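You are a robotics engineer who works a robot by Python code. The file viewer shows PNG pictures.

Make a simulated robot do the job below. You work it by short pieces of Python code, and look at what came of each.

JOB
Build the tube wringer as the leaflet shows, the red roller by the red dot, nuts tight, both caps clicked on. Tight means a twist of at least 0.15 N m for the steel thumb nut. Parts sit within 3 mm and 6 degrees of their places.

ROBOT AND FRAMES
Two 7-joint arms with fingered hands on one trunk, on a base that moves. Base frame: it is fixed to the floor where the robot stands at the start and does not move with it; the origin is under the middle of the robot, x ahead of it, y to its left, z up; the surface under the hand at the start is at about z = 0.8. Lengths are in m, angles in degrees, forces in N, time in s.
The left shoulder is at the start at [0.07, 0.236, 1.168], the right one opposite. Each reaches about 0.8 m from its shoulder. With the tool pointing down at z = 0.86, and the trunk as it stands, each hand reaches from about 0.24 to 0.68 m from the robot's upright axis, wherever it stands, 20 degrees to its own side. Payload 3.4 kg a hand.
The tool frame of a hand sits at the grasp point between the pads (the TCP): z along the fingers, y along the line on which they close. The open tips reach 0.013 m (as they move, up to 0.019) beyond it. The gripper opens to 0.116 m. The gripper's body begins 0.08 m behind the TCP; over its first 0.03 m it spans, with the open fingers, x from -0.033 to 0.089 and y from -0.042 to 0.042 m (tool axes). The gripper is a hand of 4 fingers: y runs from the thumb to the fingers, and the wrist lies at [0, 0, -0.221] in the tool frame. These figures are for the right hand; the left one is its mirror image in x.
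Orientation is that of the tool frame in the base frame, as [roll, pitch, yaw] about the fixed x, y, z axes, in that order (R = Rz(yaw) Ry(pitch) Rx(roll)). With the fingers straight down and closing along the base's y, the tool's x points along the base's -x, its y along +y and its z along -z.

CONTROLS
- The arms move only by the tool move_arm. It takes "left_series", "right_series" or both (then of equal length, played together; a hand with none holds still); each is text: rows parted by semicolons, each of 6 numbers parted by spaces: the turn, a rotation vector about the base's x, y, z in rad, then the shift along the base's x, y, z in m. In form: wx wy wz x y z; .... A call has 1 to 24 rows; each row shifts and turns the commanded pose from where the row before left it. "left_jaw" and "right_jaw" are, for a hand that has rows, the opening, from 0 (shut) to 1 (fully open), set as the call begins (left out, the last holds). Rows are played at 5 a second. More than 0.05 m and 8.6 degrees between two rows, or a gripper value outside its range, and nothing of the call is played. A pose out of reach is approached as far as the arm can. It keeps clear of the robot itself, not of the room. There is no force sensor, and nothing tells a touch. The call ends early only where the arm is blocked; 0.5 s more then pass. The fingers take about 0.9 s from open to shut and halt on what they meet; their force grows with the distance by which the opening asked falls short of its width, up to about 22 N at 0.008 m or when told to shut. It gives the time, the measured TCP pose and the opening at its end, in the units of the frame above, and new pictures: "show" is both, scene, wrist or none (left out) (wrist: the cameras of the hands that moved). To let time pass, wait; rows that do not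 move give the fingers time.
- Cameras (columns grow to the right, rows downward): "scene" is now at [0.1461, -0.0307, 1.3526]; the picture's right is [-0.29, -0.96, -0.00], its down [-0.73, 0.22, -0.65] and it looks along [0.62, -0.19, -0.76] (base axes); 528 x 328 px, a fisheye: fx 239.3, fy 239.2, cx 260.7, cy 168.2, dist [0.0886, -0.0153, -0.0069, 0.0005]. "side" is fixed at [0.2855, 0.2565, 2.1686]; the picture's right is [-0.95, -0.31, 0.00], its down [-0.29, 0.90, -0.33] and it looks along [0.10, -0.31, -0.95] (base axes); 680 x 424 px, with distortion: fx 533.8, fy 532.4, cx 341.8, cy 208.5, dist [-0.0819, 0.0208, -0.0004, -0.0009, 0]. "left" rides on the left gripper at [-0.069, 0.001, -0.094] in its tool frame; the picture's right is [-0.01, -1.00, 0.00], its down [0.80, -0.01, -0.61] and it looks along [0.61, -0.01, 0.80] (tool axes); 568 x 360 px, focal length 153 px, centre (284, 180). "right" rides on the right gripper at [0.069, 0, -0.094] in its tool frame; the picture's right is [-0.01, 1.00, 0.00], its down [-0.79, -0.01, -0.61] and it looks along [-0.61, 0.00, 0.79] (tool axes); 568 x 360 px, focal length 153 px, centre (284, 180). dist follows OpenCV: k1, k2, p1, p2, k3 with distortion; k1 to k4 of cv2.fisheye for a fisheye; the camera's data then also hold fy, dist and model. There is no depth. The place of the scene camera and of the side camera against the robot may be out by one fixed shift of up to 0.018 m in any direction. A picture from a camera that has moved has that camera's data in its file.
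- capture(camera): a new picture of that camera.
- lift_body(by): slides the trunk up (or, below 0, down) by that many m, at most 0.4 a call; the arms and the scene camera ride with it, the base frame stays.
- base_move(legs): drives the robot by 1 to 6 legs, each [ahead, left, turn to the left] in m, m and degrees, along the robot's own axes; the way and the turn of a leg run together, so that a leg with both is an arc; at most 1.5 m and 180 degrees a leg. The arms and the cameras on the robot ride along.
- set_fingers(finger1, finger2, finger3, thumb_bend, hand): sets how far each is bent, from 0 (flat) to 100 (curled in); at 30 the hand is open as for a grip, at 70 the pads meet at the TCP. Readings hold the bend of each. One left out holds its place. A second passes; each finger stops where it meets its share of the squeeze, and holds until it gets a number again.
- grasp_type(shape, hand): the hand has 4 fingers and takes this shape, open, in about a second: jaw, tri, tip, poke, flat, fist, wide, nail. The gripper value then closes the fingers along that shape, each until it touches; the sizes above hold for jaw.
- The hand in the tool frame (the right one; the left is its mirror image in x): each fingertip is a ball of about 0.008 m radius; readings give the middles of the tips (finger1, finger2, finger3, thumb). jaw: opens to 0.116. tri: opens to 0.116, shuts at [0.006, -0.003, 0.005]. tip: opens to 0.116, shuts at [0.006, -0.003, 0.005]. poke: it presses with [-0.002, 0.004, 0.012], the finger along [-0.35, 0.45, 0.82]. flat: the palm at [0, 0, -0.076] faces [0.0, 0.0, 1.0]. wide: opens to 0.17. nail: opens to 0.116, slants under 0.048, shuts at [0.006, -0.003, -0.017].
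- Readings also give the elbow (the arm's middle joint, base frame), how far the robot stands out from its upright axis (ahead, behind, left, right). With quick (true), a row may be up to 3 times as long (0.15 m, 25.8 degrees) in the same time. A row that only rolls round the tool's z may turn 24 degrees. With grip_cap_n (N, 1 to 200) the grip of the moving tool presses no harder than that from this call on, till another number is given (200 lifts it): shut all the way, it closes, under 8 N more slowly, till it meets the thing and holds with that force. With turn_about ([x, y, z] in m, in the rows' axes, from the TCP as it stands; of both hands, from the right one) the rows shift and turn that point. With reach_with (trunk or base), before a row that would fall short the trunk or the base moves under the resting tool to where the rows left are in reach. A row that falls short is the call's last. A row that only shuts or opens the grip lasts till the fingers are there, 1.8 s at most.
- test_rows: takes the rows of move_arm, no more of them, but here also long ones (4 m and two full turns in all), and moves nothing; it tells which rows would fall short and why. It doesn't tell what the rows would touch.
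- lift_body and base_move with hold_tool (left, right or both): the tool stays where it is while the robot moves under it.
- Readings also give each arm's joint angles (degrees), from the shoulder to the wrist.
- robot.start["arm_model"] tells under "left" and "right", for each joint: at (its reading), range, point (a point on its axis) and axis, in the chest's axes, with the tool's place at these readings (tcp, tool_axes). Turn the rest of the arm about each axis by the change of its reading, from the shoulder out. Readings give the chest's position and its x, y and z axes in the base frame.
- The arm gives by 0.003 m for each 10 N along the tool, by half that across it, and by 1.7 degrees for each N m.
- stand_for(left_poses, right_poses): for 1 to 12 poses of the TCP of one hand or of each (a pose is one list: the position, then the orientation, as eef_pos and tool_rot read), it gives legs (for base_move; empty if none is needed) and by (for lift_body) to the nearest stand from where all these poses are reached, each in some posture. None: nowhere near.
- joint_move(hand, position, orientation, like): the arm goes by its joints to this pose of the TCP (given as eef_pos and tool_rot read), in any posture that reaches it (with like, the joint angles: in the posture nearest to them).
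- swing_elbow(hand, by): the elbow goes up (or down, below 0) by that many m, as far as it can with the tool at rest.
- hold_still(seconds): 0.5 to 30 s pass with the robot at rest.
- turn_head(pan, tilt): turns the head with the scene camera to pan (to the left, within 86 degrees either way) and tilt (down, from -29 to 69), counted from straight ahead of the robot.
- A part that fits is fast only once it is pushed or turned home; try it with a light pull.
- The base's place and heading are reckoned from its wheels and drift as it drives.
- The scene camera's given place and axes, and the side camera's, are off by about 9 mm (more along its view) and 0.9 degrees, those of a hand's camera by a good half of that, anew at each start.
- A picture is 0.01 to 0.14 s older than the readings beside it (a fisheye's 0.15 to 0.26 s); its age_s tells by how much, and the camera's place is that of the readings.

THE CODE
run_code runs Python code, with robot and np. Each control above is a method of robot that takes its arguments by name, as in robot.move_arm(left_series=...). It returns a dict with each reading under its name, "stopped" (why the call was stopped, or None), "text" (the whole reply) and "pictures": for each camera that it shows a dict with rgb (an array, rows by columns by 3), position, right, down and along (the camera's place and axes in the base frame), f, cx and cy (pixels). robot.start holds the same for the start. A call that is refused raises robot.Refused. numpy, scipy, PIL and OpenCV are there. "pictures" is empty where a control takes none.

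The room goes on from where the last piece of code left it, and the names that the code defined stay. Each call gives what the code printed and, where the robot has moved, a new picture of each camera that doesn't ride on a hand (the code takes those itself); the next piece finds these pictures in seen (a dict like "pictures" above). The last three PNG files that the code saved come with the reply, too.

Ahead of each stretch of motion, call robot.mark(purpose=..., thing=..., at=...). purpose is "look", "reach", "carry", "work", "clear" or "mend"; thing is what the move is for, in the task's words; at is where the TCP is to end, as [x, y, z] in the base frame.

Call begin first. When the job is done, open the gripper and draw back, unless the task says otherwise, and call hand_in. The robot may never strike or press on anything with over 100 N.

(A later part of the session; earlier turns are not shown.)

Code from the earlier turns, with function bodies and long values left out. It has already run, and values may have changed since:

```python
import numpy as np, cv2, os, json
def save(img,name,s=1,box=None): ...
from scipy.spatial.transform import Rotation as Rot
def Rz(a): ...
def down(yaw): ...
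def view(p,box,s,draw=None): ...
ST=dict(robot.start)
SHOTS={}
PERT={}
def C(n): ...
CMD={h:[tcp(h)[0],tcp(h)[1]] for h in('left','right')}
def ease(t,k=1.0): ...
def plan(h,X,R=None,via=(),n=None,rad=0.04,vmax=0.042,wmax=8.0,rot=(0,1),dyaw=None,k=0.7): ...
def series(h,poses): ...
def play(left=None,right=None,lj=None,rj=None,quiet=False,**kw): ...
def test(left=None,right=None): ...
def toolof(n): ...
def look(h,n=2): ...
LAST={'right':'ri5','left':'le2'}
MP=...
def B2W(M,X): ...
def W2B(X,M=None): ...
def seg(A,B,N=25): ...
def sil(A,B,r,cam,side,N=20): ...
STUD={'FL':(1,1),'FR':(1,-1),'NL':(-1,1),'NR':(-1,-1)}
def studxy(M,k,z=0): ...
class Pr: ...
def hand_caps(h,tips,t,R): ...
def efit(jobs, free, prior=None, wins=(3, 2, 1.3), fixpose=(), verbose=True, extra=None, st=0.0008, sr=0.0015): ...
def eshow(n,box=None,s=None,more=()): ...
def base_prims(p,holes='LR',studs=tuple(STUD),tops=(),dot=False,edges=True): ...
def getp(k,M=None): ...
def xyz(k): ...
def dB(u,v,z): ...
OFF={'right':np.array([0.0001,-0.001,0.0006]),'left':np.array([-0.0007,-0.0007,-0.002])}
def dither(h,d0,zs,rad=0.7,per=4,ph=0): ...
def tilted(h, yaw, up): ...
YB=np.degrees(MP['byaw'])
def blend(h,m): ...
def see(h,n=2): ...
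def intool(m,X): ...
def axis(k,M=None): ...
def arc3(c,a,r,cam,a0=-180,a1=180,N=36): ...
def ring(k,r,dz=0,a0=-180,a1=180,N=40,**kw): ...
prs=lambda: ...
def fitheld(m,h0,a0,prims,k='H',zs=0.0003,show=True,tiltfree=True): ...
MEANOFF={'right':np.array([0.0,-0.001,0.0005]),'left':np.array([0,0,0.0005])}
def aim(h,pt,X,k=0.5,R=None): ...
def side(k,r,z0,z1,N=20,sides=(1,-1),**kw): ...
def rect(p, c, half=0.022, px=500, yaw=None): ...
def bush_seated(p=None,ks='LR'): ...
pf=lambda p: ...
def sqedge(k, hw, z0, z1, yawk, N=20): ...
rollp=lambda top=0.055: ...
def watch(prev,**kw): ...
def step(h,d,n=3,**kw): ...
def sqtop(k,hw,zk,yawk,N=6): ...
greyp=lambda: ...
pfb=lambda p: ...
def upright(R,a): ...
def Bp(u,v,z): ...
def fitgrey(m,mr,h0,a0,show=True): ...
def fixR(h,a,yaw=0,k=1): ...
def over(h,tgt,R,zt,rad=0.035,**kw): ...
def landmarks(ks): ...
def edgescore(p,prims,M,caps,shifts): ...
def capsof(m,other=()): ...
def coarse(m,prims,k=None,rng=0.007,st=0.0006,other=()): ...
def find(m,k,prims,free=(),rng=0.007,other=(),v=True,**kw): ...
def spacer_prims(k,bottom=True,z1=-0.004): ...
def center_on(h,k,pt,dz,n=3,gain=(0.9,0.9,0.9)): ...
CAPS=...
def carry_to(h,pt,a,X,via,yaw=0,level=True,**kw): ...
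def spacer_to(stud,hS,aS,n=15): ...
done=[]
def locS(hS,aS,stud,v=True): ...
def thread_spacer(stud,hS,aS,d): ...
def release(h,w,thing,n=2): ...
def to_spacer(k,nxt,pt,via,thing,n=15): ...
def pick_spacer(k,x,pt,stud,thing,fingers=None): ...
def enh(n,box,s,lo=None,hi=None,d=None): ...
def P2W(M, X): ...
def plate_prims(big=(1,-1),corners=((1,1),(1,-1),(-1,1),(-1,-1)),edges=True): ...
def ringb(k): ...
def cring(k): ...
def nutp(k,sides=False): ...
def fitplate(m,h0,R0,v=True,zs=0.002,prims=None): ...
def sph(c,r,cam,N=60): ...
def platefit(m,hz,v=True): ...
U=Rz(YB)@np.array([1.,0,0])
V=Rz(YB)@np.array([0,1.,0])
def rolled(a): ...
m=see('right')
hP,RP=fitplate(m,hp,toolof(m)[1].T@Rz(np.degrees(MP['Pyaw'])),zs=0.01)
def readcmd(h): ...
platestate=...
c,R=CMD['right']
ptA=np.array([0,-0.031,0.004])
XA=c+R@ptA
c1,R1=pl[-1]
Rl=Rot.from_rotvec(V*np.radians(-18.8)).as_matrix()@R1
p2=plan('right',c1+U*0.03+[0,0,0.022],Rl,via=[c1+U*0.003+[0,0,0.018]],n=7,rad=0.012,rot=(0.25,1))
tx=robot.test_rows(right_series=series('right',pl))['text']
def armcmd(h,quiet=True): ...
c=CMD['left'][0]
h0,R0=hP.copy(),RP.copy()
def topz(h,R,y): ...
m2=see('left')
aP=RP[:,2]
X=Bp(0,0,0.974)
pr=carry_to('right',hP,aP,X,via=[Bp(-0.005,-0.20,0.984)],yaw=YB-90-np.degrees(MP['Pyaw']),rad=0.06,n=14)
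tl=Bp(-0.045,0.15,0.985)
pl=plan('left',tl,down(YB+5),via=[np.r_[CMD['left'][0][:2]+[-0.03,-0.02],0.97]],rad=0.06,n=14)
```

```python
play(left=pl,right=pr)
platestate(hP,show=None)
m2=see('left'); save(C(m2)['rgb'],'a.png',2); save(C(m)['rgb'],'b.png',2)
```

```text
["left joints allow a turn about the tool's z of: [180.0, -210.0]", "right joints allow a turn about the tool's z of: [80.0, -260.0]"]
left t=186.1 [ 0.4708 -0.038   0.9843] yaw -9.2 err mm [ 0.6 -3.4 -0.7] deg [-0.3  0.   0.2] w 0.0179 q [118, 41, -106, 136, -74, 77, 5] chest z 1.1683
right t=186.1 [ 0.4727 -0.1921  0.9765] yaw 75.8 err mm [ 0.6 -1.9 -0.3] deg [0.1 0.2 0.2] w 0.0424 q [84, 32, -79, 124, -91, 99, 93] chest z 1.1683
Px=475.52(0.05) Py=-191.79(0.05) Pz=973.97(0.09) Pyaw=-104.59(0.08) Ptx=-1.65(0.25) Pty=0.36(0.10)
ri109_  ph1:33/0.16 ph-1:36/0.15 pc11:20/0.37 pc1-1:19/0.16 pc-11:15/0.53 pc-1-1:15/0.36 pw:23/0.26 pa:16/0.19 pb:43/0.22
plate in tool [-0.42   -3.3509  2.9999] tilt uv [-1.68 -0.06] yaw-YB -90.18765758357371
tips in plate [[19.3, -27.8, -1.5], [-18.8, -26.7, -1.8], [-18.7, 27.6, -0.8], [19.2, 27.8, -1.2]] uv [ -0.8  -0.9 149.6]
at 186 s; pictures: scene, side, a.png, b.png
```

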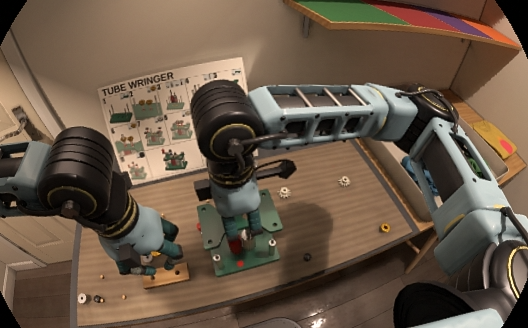

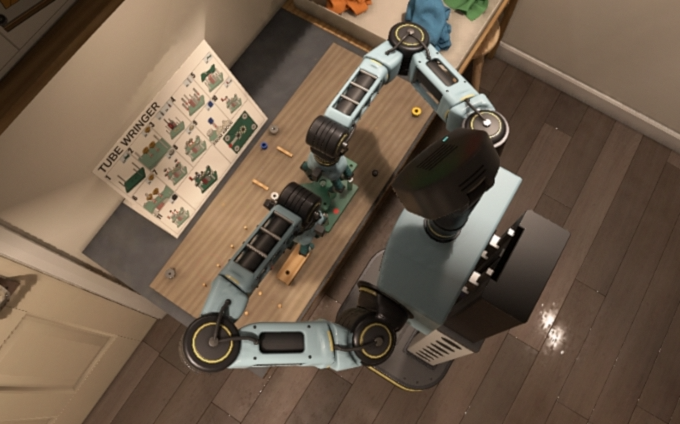

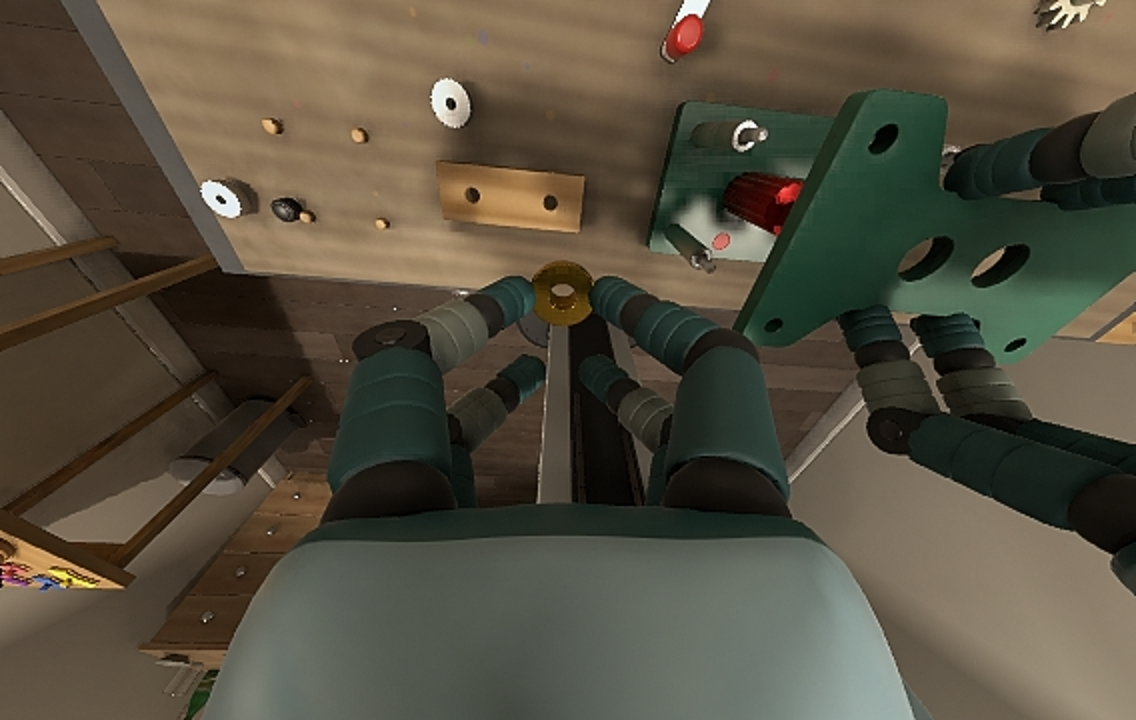

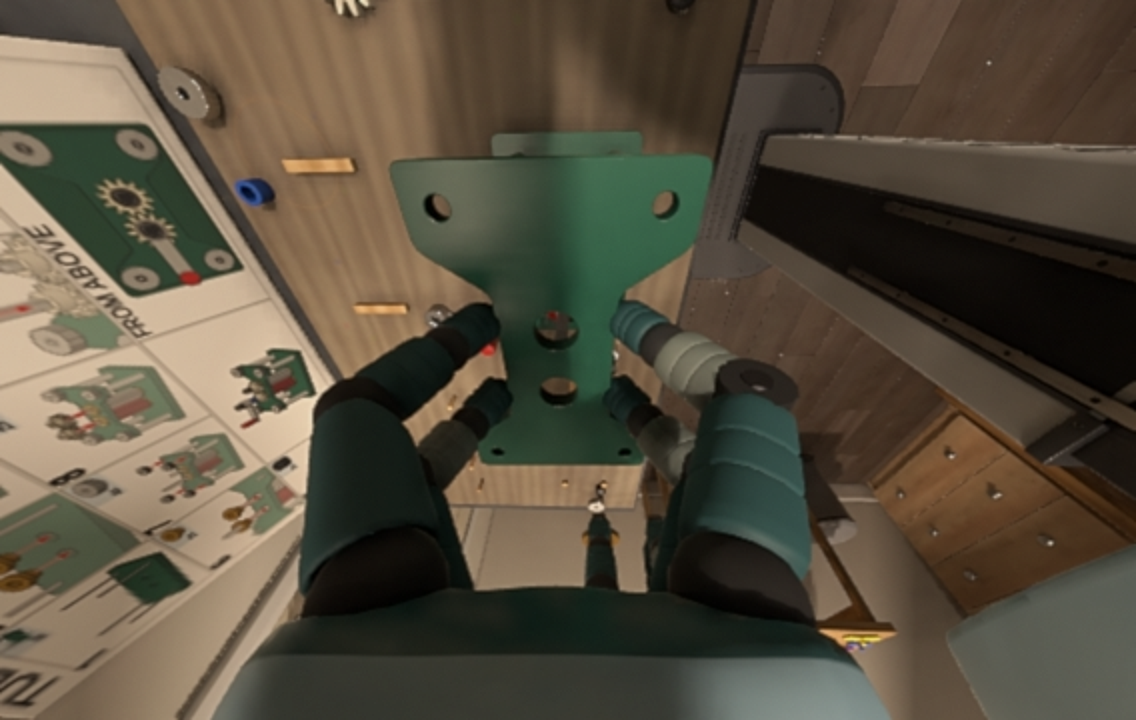

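```python
print(CAPS, done, STUD)
def plate_caps():
    o=[]
    for x in np.arange(-0.064,0.0641,0.008):
        w=np.interp(abs(x),[0,0.027,0.047,0.07],[0.022,0.022,0.044,0.044])-0.004
        o.append((P2W(MP,[x,-w,-0.004]),P2W(MP,[x,w,-0.004]),0.0065,0.0065))
    return o
def totool(n,caps): return [(intool(n,a),intool(n,b),r0,r1) for a,b,r0,r1 in caps]
def ohand(n,h):
    k=LAST[h]; t,R=toolof(k); return hand_caps(h,SHOTS[k]['st'][h+'_fingertips'],t,R)
def spacer_prims(ks,top=True):
    o=[]
    for k in ks:
        for s in(1,-1): o.append(Pr('sp'+k,lambda M,c,k=k,s=s:sil(studxy(M,k,0.006),studxy(M,k,0.056),M['spo'],c,s),sig=1.0))
    return o
def edge_prims(us=(1,-1),vs=(1,-1)):
    o=[]
    for s in us: o.append(Pr('eu%d'%s,lambda M,c,s=s:B2W(M,seg([s*M['ba'],-M['bb']+0.008,0],[s*M['ba'],M['bb']-0.008,0],60)),sig=0.5))
    for s in vs: o.append(Pr('ev%d'%s,lambda M,c,s=s:B2W(M,seg([-M['ba']+0.008,s*M['bb'],0],[M['ba']-0.008,s*M['bb'],0],30)),sig=0.5))
    return o
d=[(pr_.fn(MP,C(m2)['position']),(0,255,255)) for pr_ in edge_prims()+plate_prims()+base_prims(C(m2),holes='',studs=(),tops=('FL','NL'),dot=True,edges=False)]
save(view(C(m2),(310,30,560,200),5,d),'a.png')
d=[(pr_.fn(MP,C(m)['position']),(0,255,255)) for pr_ in edge_prims()]
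save(view(C(m),(230,55,340,95),10,d),'b.png')
```

```text
[(array([ 0.4803, -0.1761,  0.8324]), array([ 0.4803, -0.1761,  0.8794]), 0.0145, 0.0145), (array([ 0.4803, -0.1761,  0.8844]), array([ 0.4803, -0.1761,  0.9554]), 0.005, 0.005), (array([ 0.4726, -0.2062,  0.8324]), array([ 0.4726, -0.2062,  0.8794]), 0.0145, 0.0145), (array([ 0.4726, -0.2062,  0.8844]), array([ 0.4726, -0.2062,  0.9264]), 0.005, 0.005)] ['FR', 'NR', 'NL', 'FL'] {'FL': (1, 1), 'FR': (1, -1), 'NL': (-1, 1), 'NR': (-1, -1)}
at 186 s; pictures: a.png, b.png
```

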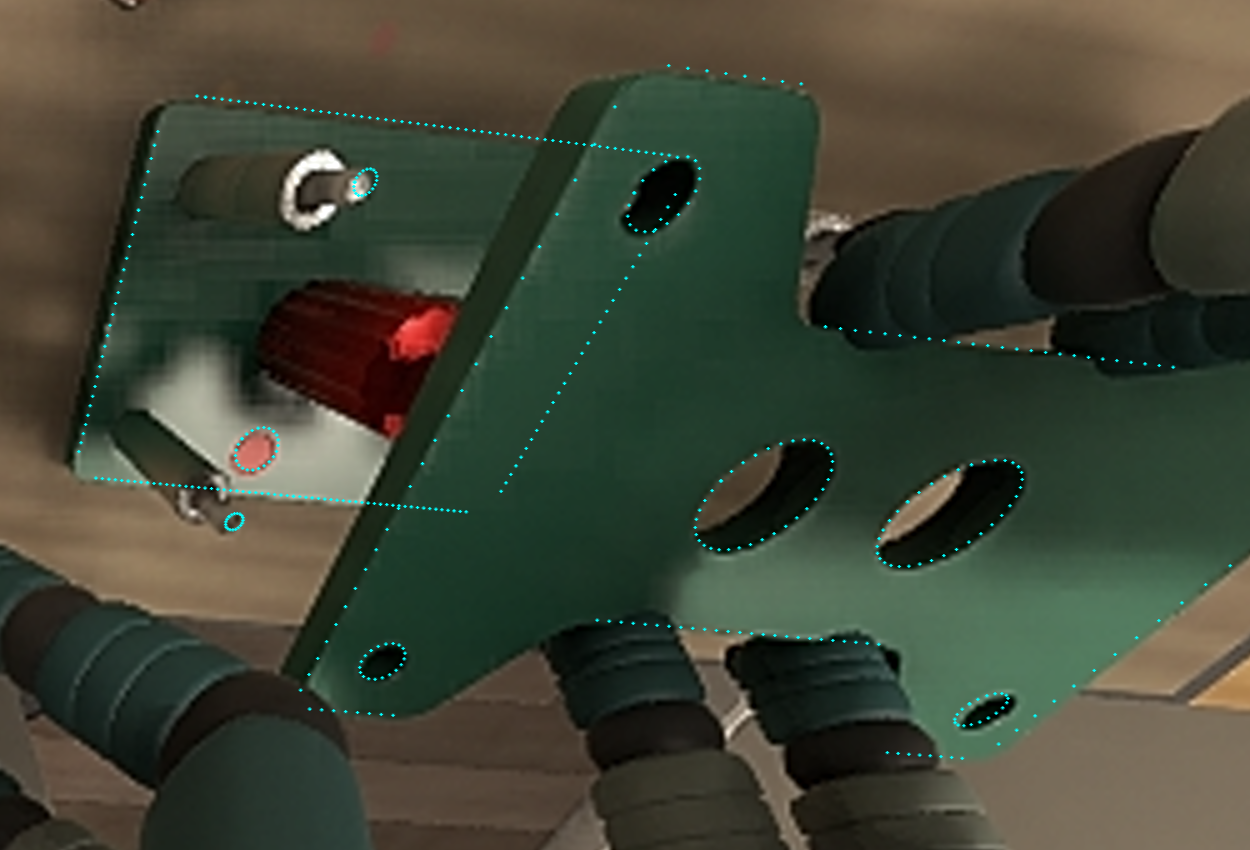

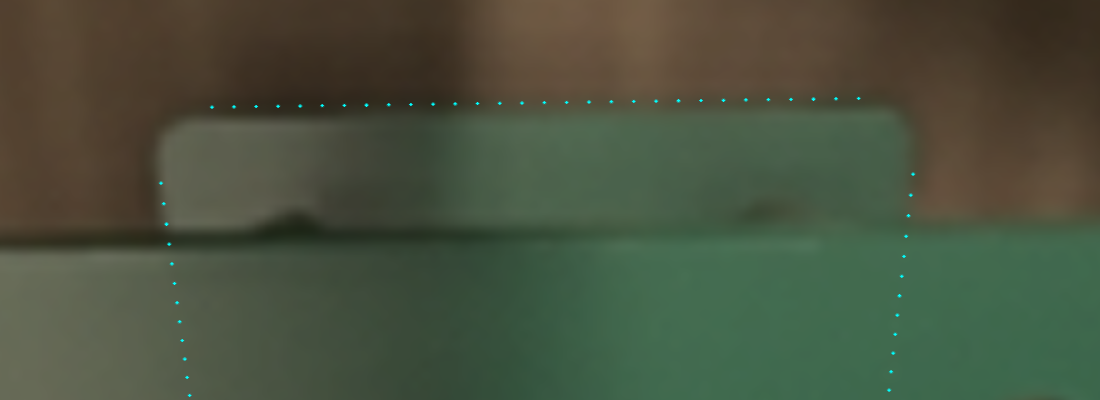

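```python
def lprims(): return edge_prims(vs=(1,))+base_prims(C(m2),holes='',studs=(),tops=('FL',),dot=True,edges=False)+plate_prims()
def rprims(): return edge_prims(vs=(-1,))+plate_prims()
def joint(extraL=(),extraR=(),wins=(2.5,1.8,1.3)):
    spc=[(studxy(MP,k,0.0),studxy(MP,k,0.064),0.007,0.007) for k in STUD]
    pc=plate_caps()
    efit({m2:(lprims()+list(extraL),totool(m2,pc+spc[2:3]),ohand(m2,'right')),m:(rprims()+list(extraR),totool(m,pc),())},xyz('P')+['Pyaw','Ptx','Pty'],prior=dict(Pyaw=0.05,Ptx=0.05,Pty=0.05),wins=wins,st=0.002,sr=0.004)
    global hP,RP
    o=getp('P'); Rw=(P2W(MP,np.eye(3))-o).T; t,Rt=toolof(m); hP=intool(m,o); RP=Rt.T@Rw
    print('plate uv',(W2B(o)*1000).round(2),'tilt uv',np.degrees(axis('P')@Rz(YB))[:2].round(2),'yaw %.2f'%(np.degrees(MP['Pyaw']-MP['byaw'])+90),'in tool',(hP*1000).round(2))
    for k,(s,t_) in dict(FL=(-1,1),FR=(1,1),NL=(-1,-1),NR=(1,-1)).items(): print(k,((W2B(P2W(MP,[s*MP['psb'],t_*MP['psa'],-0.008]))-W2B(studxy(MP,k,MP['sz'])))*1000).round(2),end='  ')
    print(); OFF['right']=t-CMD['right'][0]; print('OFF',OFF['right']*1000)
joint()
save(eshow(m2),'a.png')
```

```text
Px=475.89(0.27) Py=-192.38(0.31) Pz=974.96(0.45) Pyaw=-104.43(0.11) Ptx=-1.28(0.15) Pty=0.62(0.13)
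le110_ pert [0.57 0.55 0.77] [-0.13 -0.29 -0.03] sd [0.44 0.51 0.47] eu1:43/0.21 eu-1:26/0.17 ev1:30/0.15 topFL:20/0.21 dot:24/0.29 ph1:36/0.18 ph-1:35/0.25 pc1-1:20/0.13 pc-11:18/0.22 pc-1-1:20/0.16 pa:10/0.17 pb:36/0.20 pw:14/0.18
ri109_ pert [1.18 0.68 0.85] [-0.23  0.03  0.05] sd [0.49 0.51 0.56] ev-1:30/0.12 ph1:33/0.17 ph-1:36/0.12 pc11:20/0.35 pc1-1:19/0.16 pc-11:15/0.56 pc-1-1:14/0.39 pw:23/0.22 pa:16/0.16 pb:44/0.31
plate uv [ -0.26  -1.36 150.61] tilt uv [-1.4   0.29] yaw -0.02 in tool [-0.41 -3.34  2.98]
FL [-0.01 -1.41 59.47]  FR [-0.08 -1.41 60.05]  NL [-0.05 -1.38 57.86]  NR [-0.12 -1.38 58.44]  
OFF [ 0.3324 -1.7717  1.0254]
at 186 s; pictures: a.png
```

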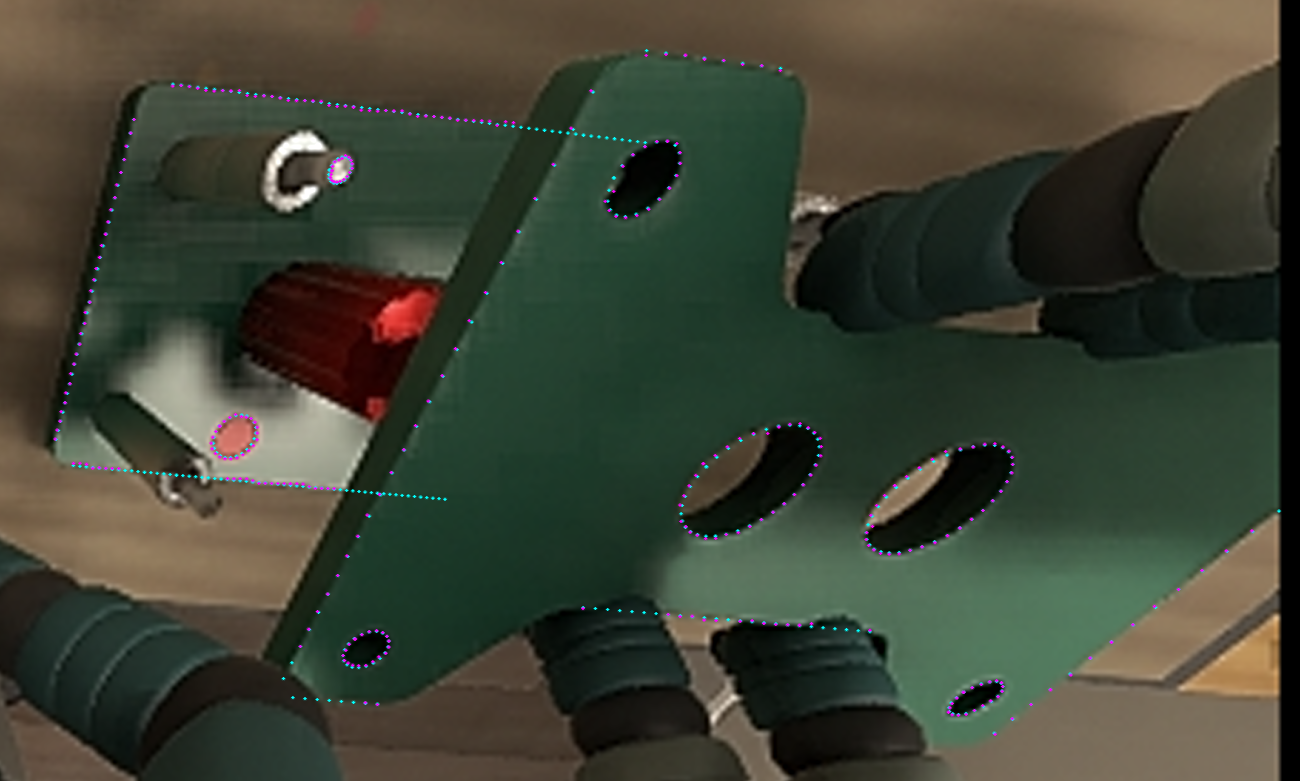

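```python
Rn=fixR('right',RP[:,2],yaw=0.02)
tg=aim('right',hP,Bp(0,0,0.9081+0.008+0.003),R=Rn,k=0.3)
robot.mark(purpose='carry',thing='top plate',at=tg.tolist())
play(right=plan('right',tg,Rn,via=[np.r_[tg[:2],CMD['right'][0][2]-0.008]],rad=0.005,n=8,rot=(0,0.5)))
pl0=PERT[m2].copy()
platestate(hP,show=None); m2=look('left'); PERT[m2]=pl0
joint(); save(eshow(m2),'a.png'); save(eshow(m),'b.png')
```

```text
["right joints allow a turn about the tool's z of: [80.0, -260.0]"]
right t=188.2 [ 0.4724 -0.1902  0.9226] yaw 75.7 err mm [-0.3 -0.9  0.6] deg [-0.   0.1  0.1] w 0.0424 q [79, 32, -84, 124, -98, 94, 91] chest z 1.1683
Px=475.96(0.05) Py=-190.30(0.05) Pz=919.61(0.08) Pyaw=-104.42(0.08) Ptx=0.21(0.25) Pty=-0.31(0.09)
ri111_  ph1:32/0.12 ph-1:31/0.18 pc11:20/0.18 pc1-1:18/0.20 pc-11:15/0.48 pc-1-1:15/0.45 pw:25/0.20 pa:16/0.08 pb:47/0.17
plate in tool [-0.444  -3.4446  2.9078] tilt uv [ 0.28 -0.25] yaw-YB -90.02027265576892
tips in plate [[19.2, -27.9, -1.9], [-18.9, -26.7, -2.3], [-18.6, 27.6, -0.6], [19.3, 27.7, -0.9]] uv [-0.7  0.7 95.3]
Px=476.33(0.34) Py=-191.77(0.27) Pz=920.82(0.68) Pyaw=-104.51(0.10) Ptx=0.06(0.23) Pty=-0.17(0.17)
le112_ pert [ 1.88 -0.64  0.76] [ 0.06 -0.06 -0.2 ] sd [0.85 0.7  0.88] eu1:35/0.17 eu-1:8/0.18 ev1:30/0.17 ph1:28/0.55 ph-1:34/0.20 pc1-1:20/0.10 pc-11:20/0.19 pc-1-1:14/0.07 pw:22/0.25 pa:18/0.23 pb:37/0.07
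ri111_ pert [ 0.43 -0.83  0.71] [-0.09 -0.05 -0.06] sd [0.54 0.52 0.78] ev-1:30/0.15 ph1:32/0.13 ph-1:31/0.16 pc11:20/0.18 pc1-1:18/0.18 pc-11:15/0.46 pc-1-1:15/0.50 pw:25/0.20 pa:16/0.10 pb:47/0.17
plate uv [ 0.01 -0.66 96.47] tilt uv [ 0.1  -0.15] yaw -0.11 in tool [-0.44 -3.44  2.91]
FL [ 0.14 -0.7   4.91]  FR [-0.08 -0.7   4.6 ]  NL [ 0.08 -0.57  5.02]  NR [-0.14 -0.58  4.72]  
OFF [ 0.1208 -2.035   1.7464]
at 188 s; pictures: scene, side, a.png, b.png
```

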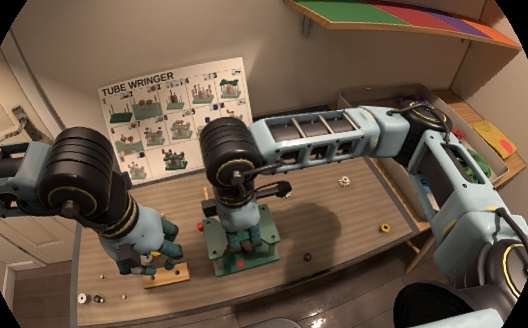

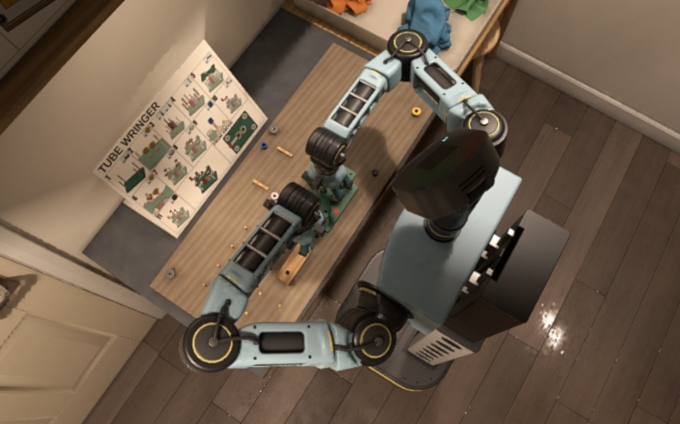

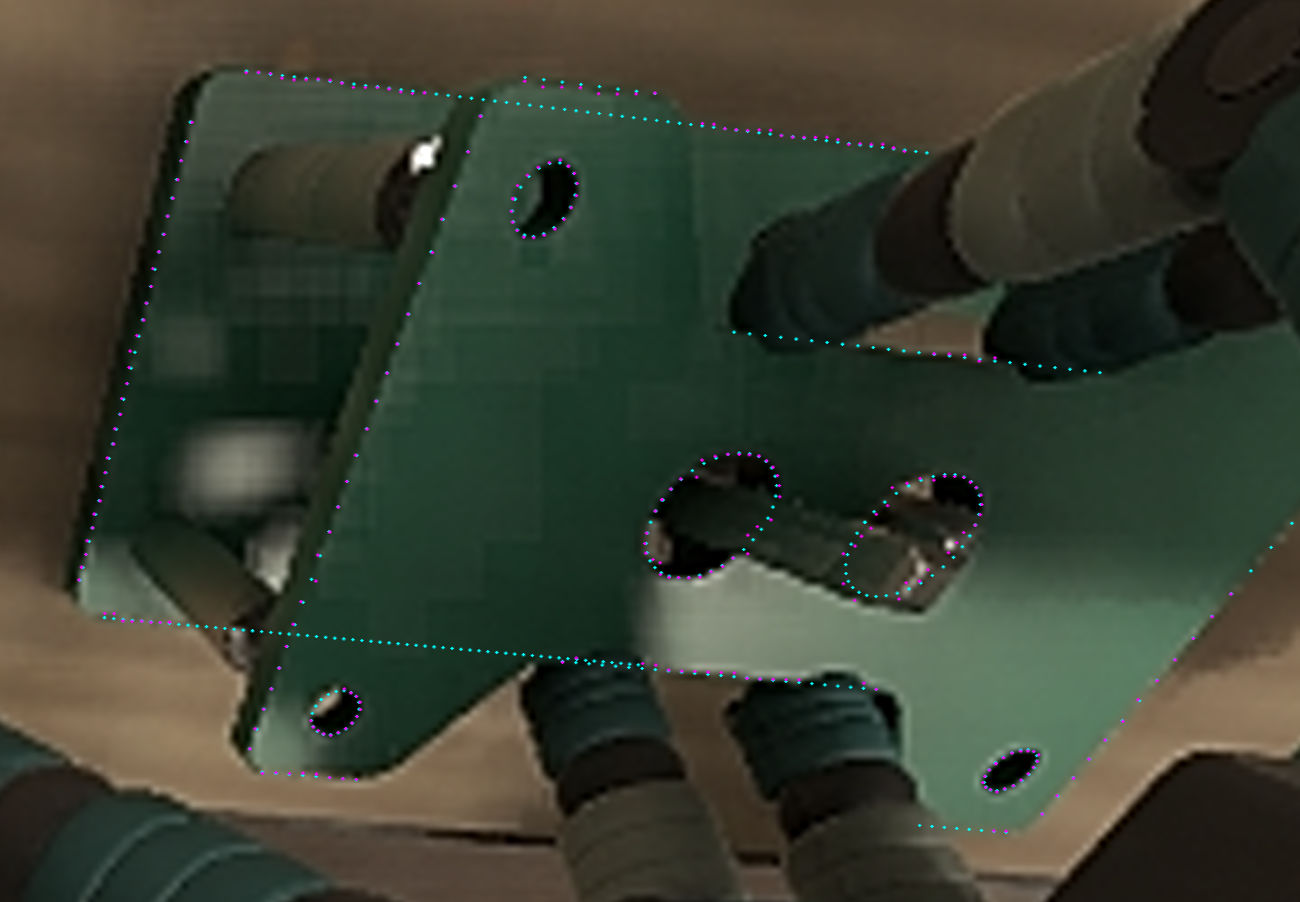

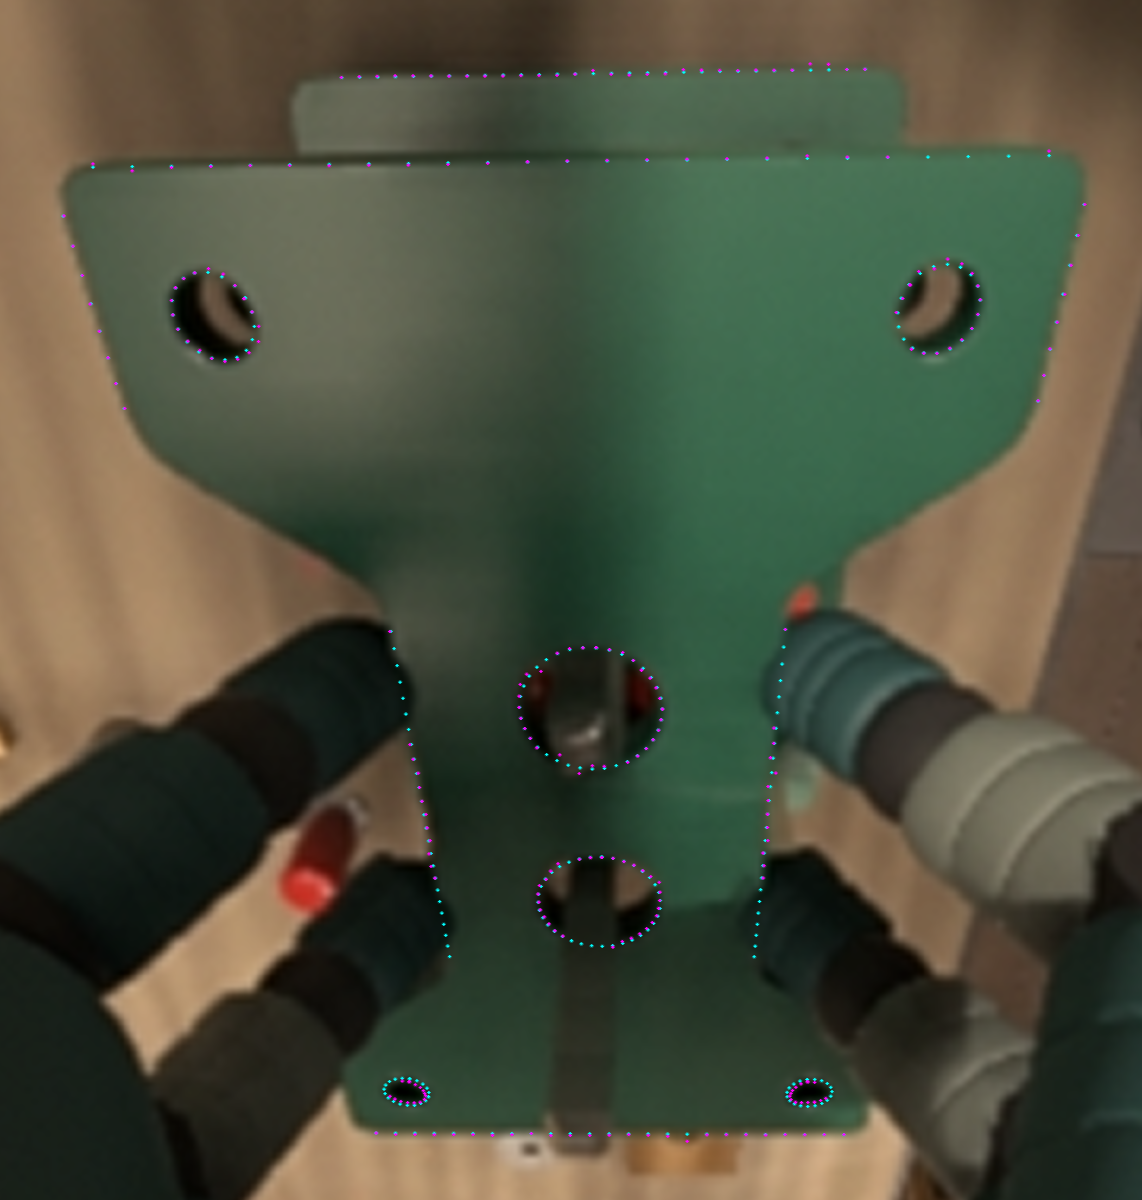

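```python
c,R=CMD['right']; R=Rz(0.1)@R; CMD['right'][1]=CMD['right'][1]
rows=[(p_,R) for p_,_ in dither('right',(0.15,0.55),[-2,-4.5,-6.5,-8.5,-11,-13],rad=0.3)]
robot.mark(purpose='carry',thing='top plate',at=(c-[0,0,0.0245]).tolist())
play(right=rows)
h0=hP.copy(); pl0=PERT[m2].copy()
platestate(hP,show=None); m2=look('left'); PERT[m2]=pl0
joint(wins=(1.8,1.3)); save(view(C(m),(190,65,370,245),6),'a.png'); save(view(C(m2),(315,35,485,180),7),'b.png')
```

```text
["right joints allow a turn about the tool's z of: [90.0, -260.0]"]
right t=189.9 [ 0.4727 -0.1894  0.9116] yaw 75.7 err mm [-0.3 -0.6  2.6] deg [ 0.1  0.1 -0. ] w 0.0424 q [78, 32, -85, 123, -100, 93, 91] chest z 1.1686
Px=476.17(0.05) Py=-189.87(0.05) Pz=907.49(0.09) Pyaw=-104.35(0.07) Ptx=0.21(0.24) Pty=-0.33(0.09)
ri113_  ph1:31/0.16 ph-1:30/0.12 pc11:16/0.17 pc1-1:16/0.06 pc-11:14/0.93 pc-1-1:12/0.72 pw:24/0.21 pa:16/0.03 pb:43/0.09
plate in tool [-0.5041 -3.6063  2.9423] tilt uv [ 0.28 -0.27] yaw-YB -89.9523071043996
tips in plate [[19.2, -28.1, -1.8], [-18.9, -26.8, -2.2], [-18.5, 27.5, -0.6], [19.4, 27.5, -0.9]] uv [-0.6  1.1 83.1]
Px=475.68(0.31) Py=-191.39(0.24) Pz=908.76(0.68) Pyaw=-104.52(0.12) Ptx=0.08(0.25) Pty=-0.32(0.18)
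le114_ pert [1.76 0.16 1.52] [-0.02 -0.06 -0.1 ] sd [0.85 0.72 0.87] eu1:32/0.21 eu-1:8/0.21 ev1:30/0.13 ph1:27/0.64 ph-1:29/0.17 pc1-1:15/0.70 pc-11:13/0.52 pc-1-1:20/0.07 pw:20/0.44 pa:18/0.17 pb:25/0.12
ri113_ pert [ 0.13 -0.52  0.5 ] [ 0.02 -0.02 -0.14] sd [0.53 0.5  0.79] eu-1:2/0.17 ev-1:30/0.11 ph1:31/0.15 ph-1:30/0.12 pc11:16/0.16 pc1-1:16/0.06 pc-11:14/0.97 pc-1-1:12/0.77 pw:24/0.22 pa:16/0.06 pb:43/0.10
plate uv [-0.71 -0.45 84.4 ] tilt uv [ 0.16 -0.29] yaw -0.12 in tool [-0.5  -3.61  2.95]
FL [-0.58 -0.48 -7.05]  FR [-0.82 -0.48 -7.63]  NL [-0.64 -0.34 -6.87]  NR [-0.88 -0.35 -7.45]  
OFF [-0.9797 -2.1716  2.7156]
at 190 s; pictures: scene, side, a.png, b.png
```

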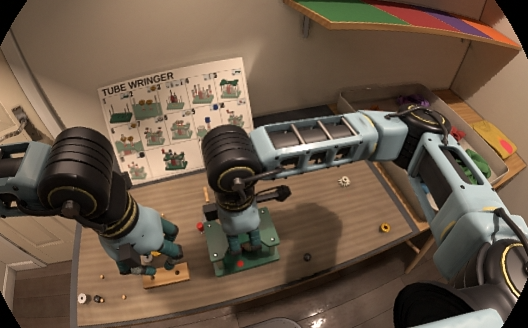

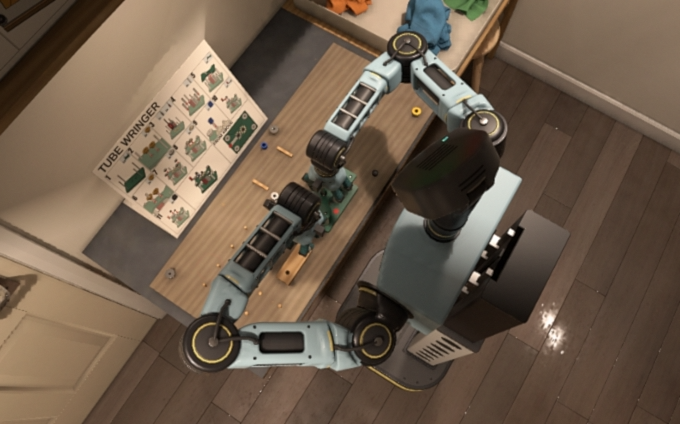

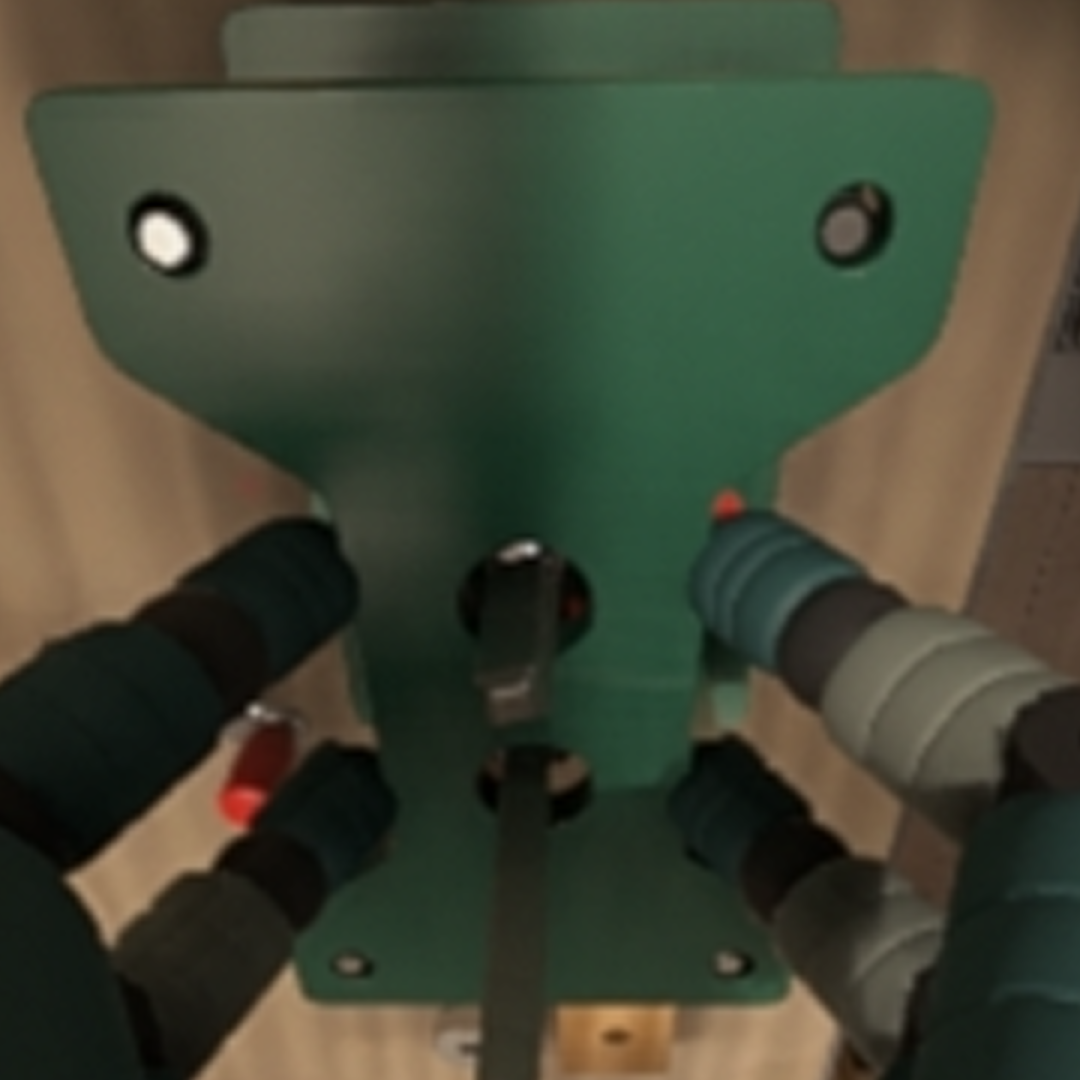

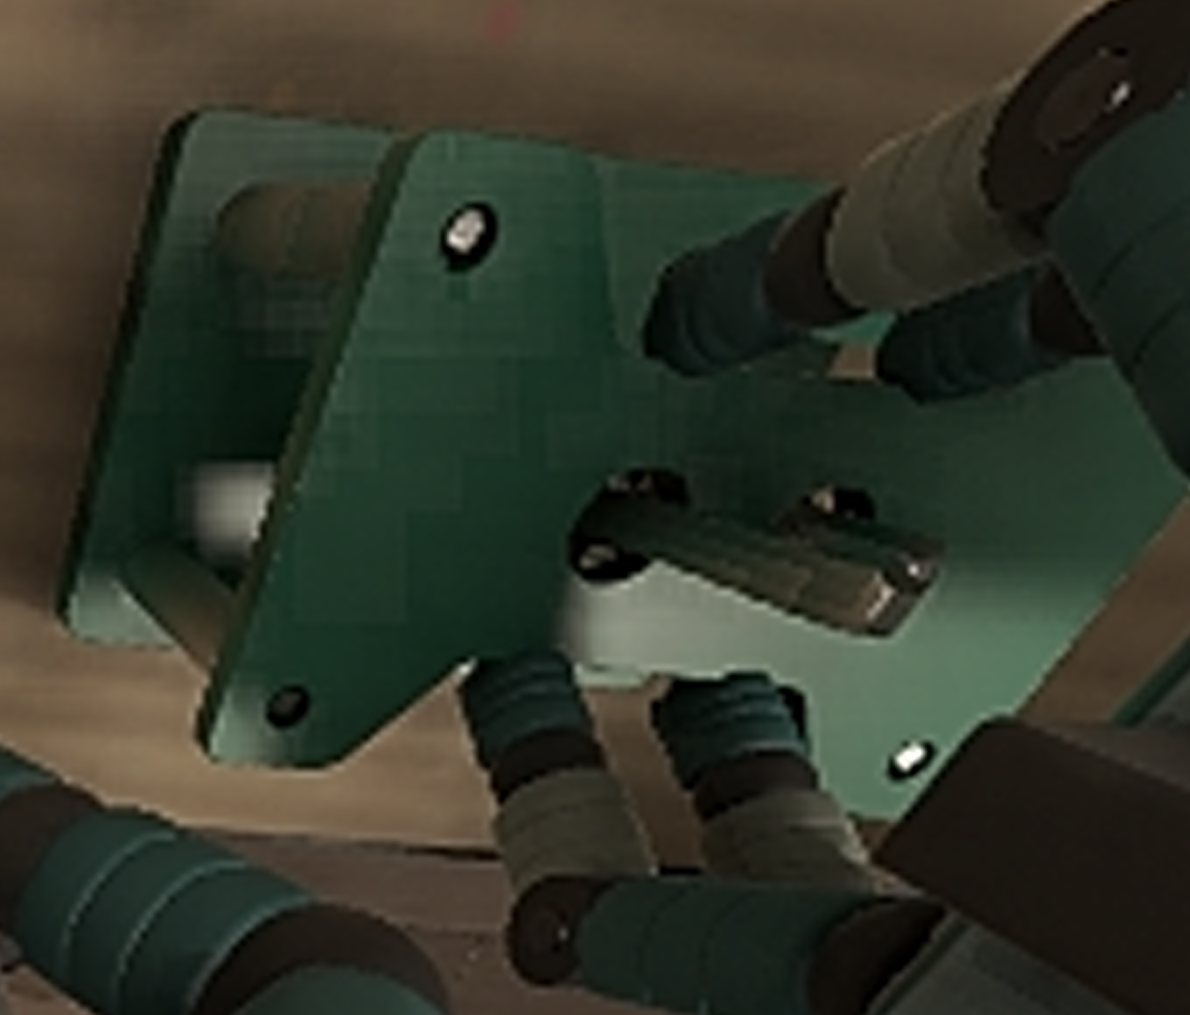

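```python
c,R=CMD['right']
play(right=plan('right',c+dB(0.4,0.2,-14.5),n=5,k=0.4))
pl0=PERT[m2].copy(); platestate(hP,show=None); m2=look('left'); PERT[m2]=pl0
joint(wins=(1.8,1.3))
if MP['Pz']<0.899:
    release('right',0.058,'top plate')
    m=see('right'); m2=look('left'); PERT[m2]=pl0
    coarse(m,plate_prims(),None,rng=0.003)
    joint(wins=(1.8,1.3))
save(view(C(m),(190,65,370,245),6),'a.png'); save(view(C(m2),(315,35,485,180),7),'b.png')
```

```text
["right joints allow a turn about the tool's z of: [80.0, -260.0]"]
right t=191.2 [ 0.4746 -0.1896  0.8996] yaw 75.7 err mm [ 1.1 -0.9  5.1] deg [-0.1 -0.  -0. ] w 0.0424 q [76, 32, -87, 122, -102, 92, 90] chest z 1.1677
Px=477.00(0.06) Py=-189.83(0.06) Pz=895.12(0.10) Pyaw=-104.53(0.09) Ptx=0.38(0.29) Pty=-0.27(0.12)
ri115_  ph1:28/0.25 ph-1:29/0.16 pc11:16/0.37 pc1-1:13/0.31 pc-11:5/0.52 pc-1-1:8/0.43 pw:25/0.20 pa:16/0.14 pb:43/0.30
plate in tool [-0.4318 -3.5001  2.1868] tilt uv [ 0.44 -0.16] yaw-YB -90.12684145006713
tips in plate [[19.2, -27.9, -2.7], [-18.9, -26.7, -3.0], [-18.7, 27.6, -1.3], [19.2, 27.7, -1.6]] uv [ 0.2  1.4 70.8]
Px=476.92(0.20) Py=-191.07(0.20) Pz=897.41(0.46) Pyaw=-104.60(0.12) Ptx=0.20(0.28) Pty=-0.35(0.18)
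le116_ pert [0.88 0.28 1.34] [-0.04  0.04 -0.14] sd [0.61 0.62 0.57] eu1:28/0.20 eu-1:11/0.13 ev1:30/0.19 topFL:11/0.31 ph1:23/0.47 ph-1:30/0.21 pc1-1:4/1.85 pc-11:18/0.25 pc-1-1:13/0.39 pw:18/0.35 pa:13/0.22 pb:27/0.17
ri115_ pert [ 0.95 -0.72  0.7 ] [ 0.11  0.01 -0.03] sd [0.44 0.44 0.61] eu1:9/0.07 eu-1:6/0.09 ev-1:30/0.16 ph1:27/0.23 ph-1:29/0.13 pc11:16/0.37 pc1-1:13/0.32 pc-11:5/0.52 pc-1-1:8/0.47 pw:25/0.17 pa:16/0.13 pb:43/0.27
plate uv [ 0.41  0.16 73.06] tilt uv [ 0.28 -0.29] yaw -0.20 in tool [-0.43 -3.5   2.18]
FL [  0.6    0.08 -18.47]  FR [  0.19   0.08 -19.05]  NL [  0.54   0.32 -18.14]  NR [  0.13   0.32 -18.72]  
OFF [-0.0541 -1.9032  5.1095]
["right joints allow a turn about the tool's z of: [80.0, -260.0]"]
Px=476.76(0.18) Py=-190.92(0.19) Pz=897.62(0.45) Pyaw=-104.37(0.12) Ptx=-0.02(0.25) Pty=0.06(0.16)
le118_ pert [ 0.86  0.8  -0.12] [-0.04 -0.27 -0.27] sd [0.51 0.57 0.53] eu1:20/0.22 eu-1:23/0.17 ev1:30/0.16 topFL:19/0.40 ph1:22/0.17 ph-1:30/0.13 pc-11:16/0.56 pc-1-1:13/0.69 pw:43/0.38 pa:16/0.42 pb:27/0.16
ri117_ pert [ 1.27 -0.76  0.58] [-0.12  0.16  0.12] sd [0.39 0.42 0.59] eu1:4/0.01 eu-1:17/0.12 ev-1:30/0.16 ph1:29/0.22 ph-1:21/0.18 pc11:20/0.43 pc1-1:12/0.24 pc-11:7/0.23 pc-1-1:10/0.25 pw:49/0.23 pa:22/0.20 pb:40/0.18
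plate uv [ 0.22  0.27 73.26] tilt uv [-0.03  0.06] yaw 0.03 in tool [ 0.29 -3.33 -1.38]
FL [  0.23   0.28 -18.43]  FR [  0.29   0.28 -18.31]  NL [  0.17   0.25 -18.47]  NR [  0.23   0.25 -18.35]  
OFF [ 0.1594 -1.0724  1.7619]
at 192 s; pictures: scene, side, a.png, b.png
```

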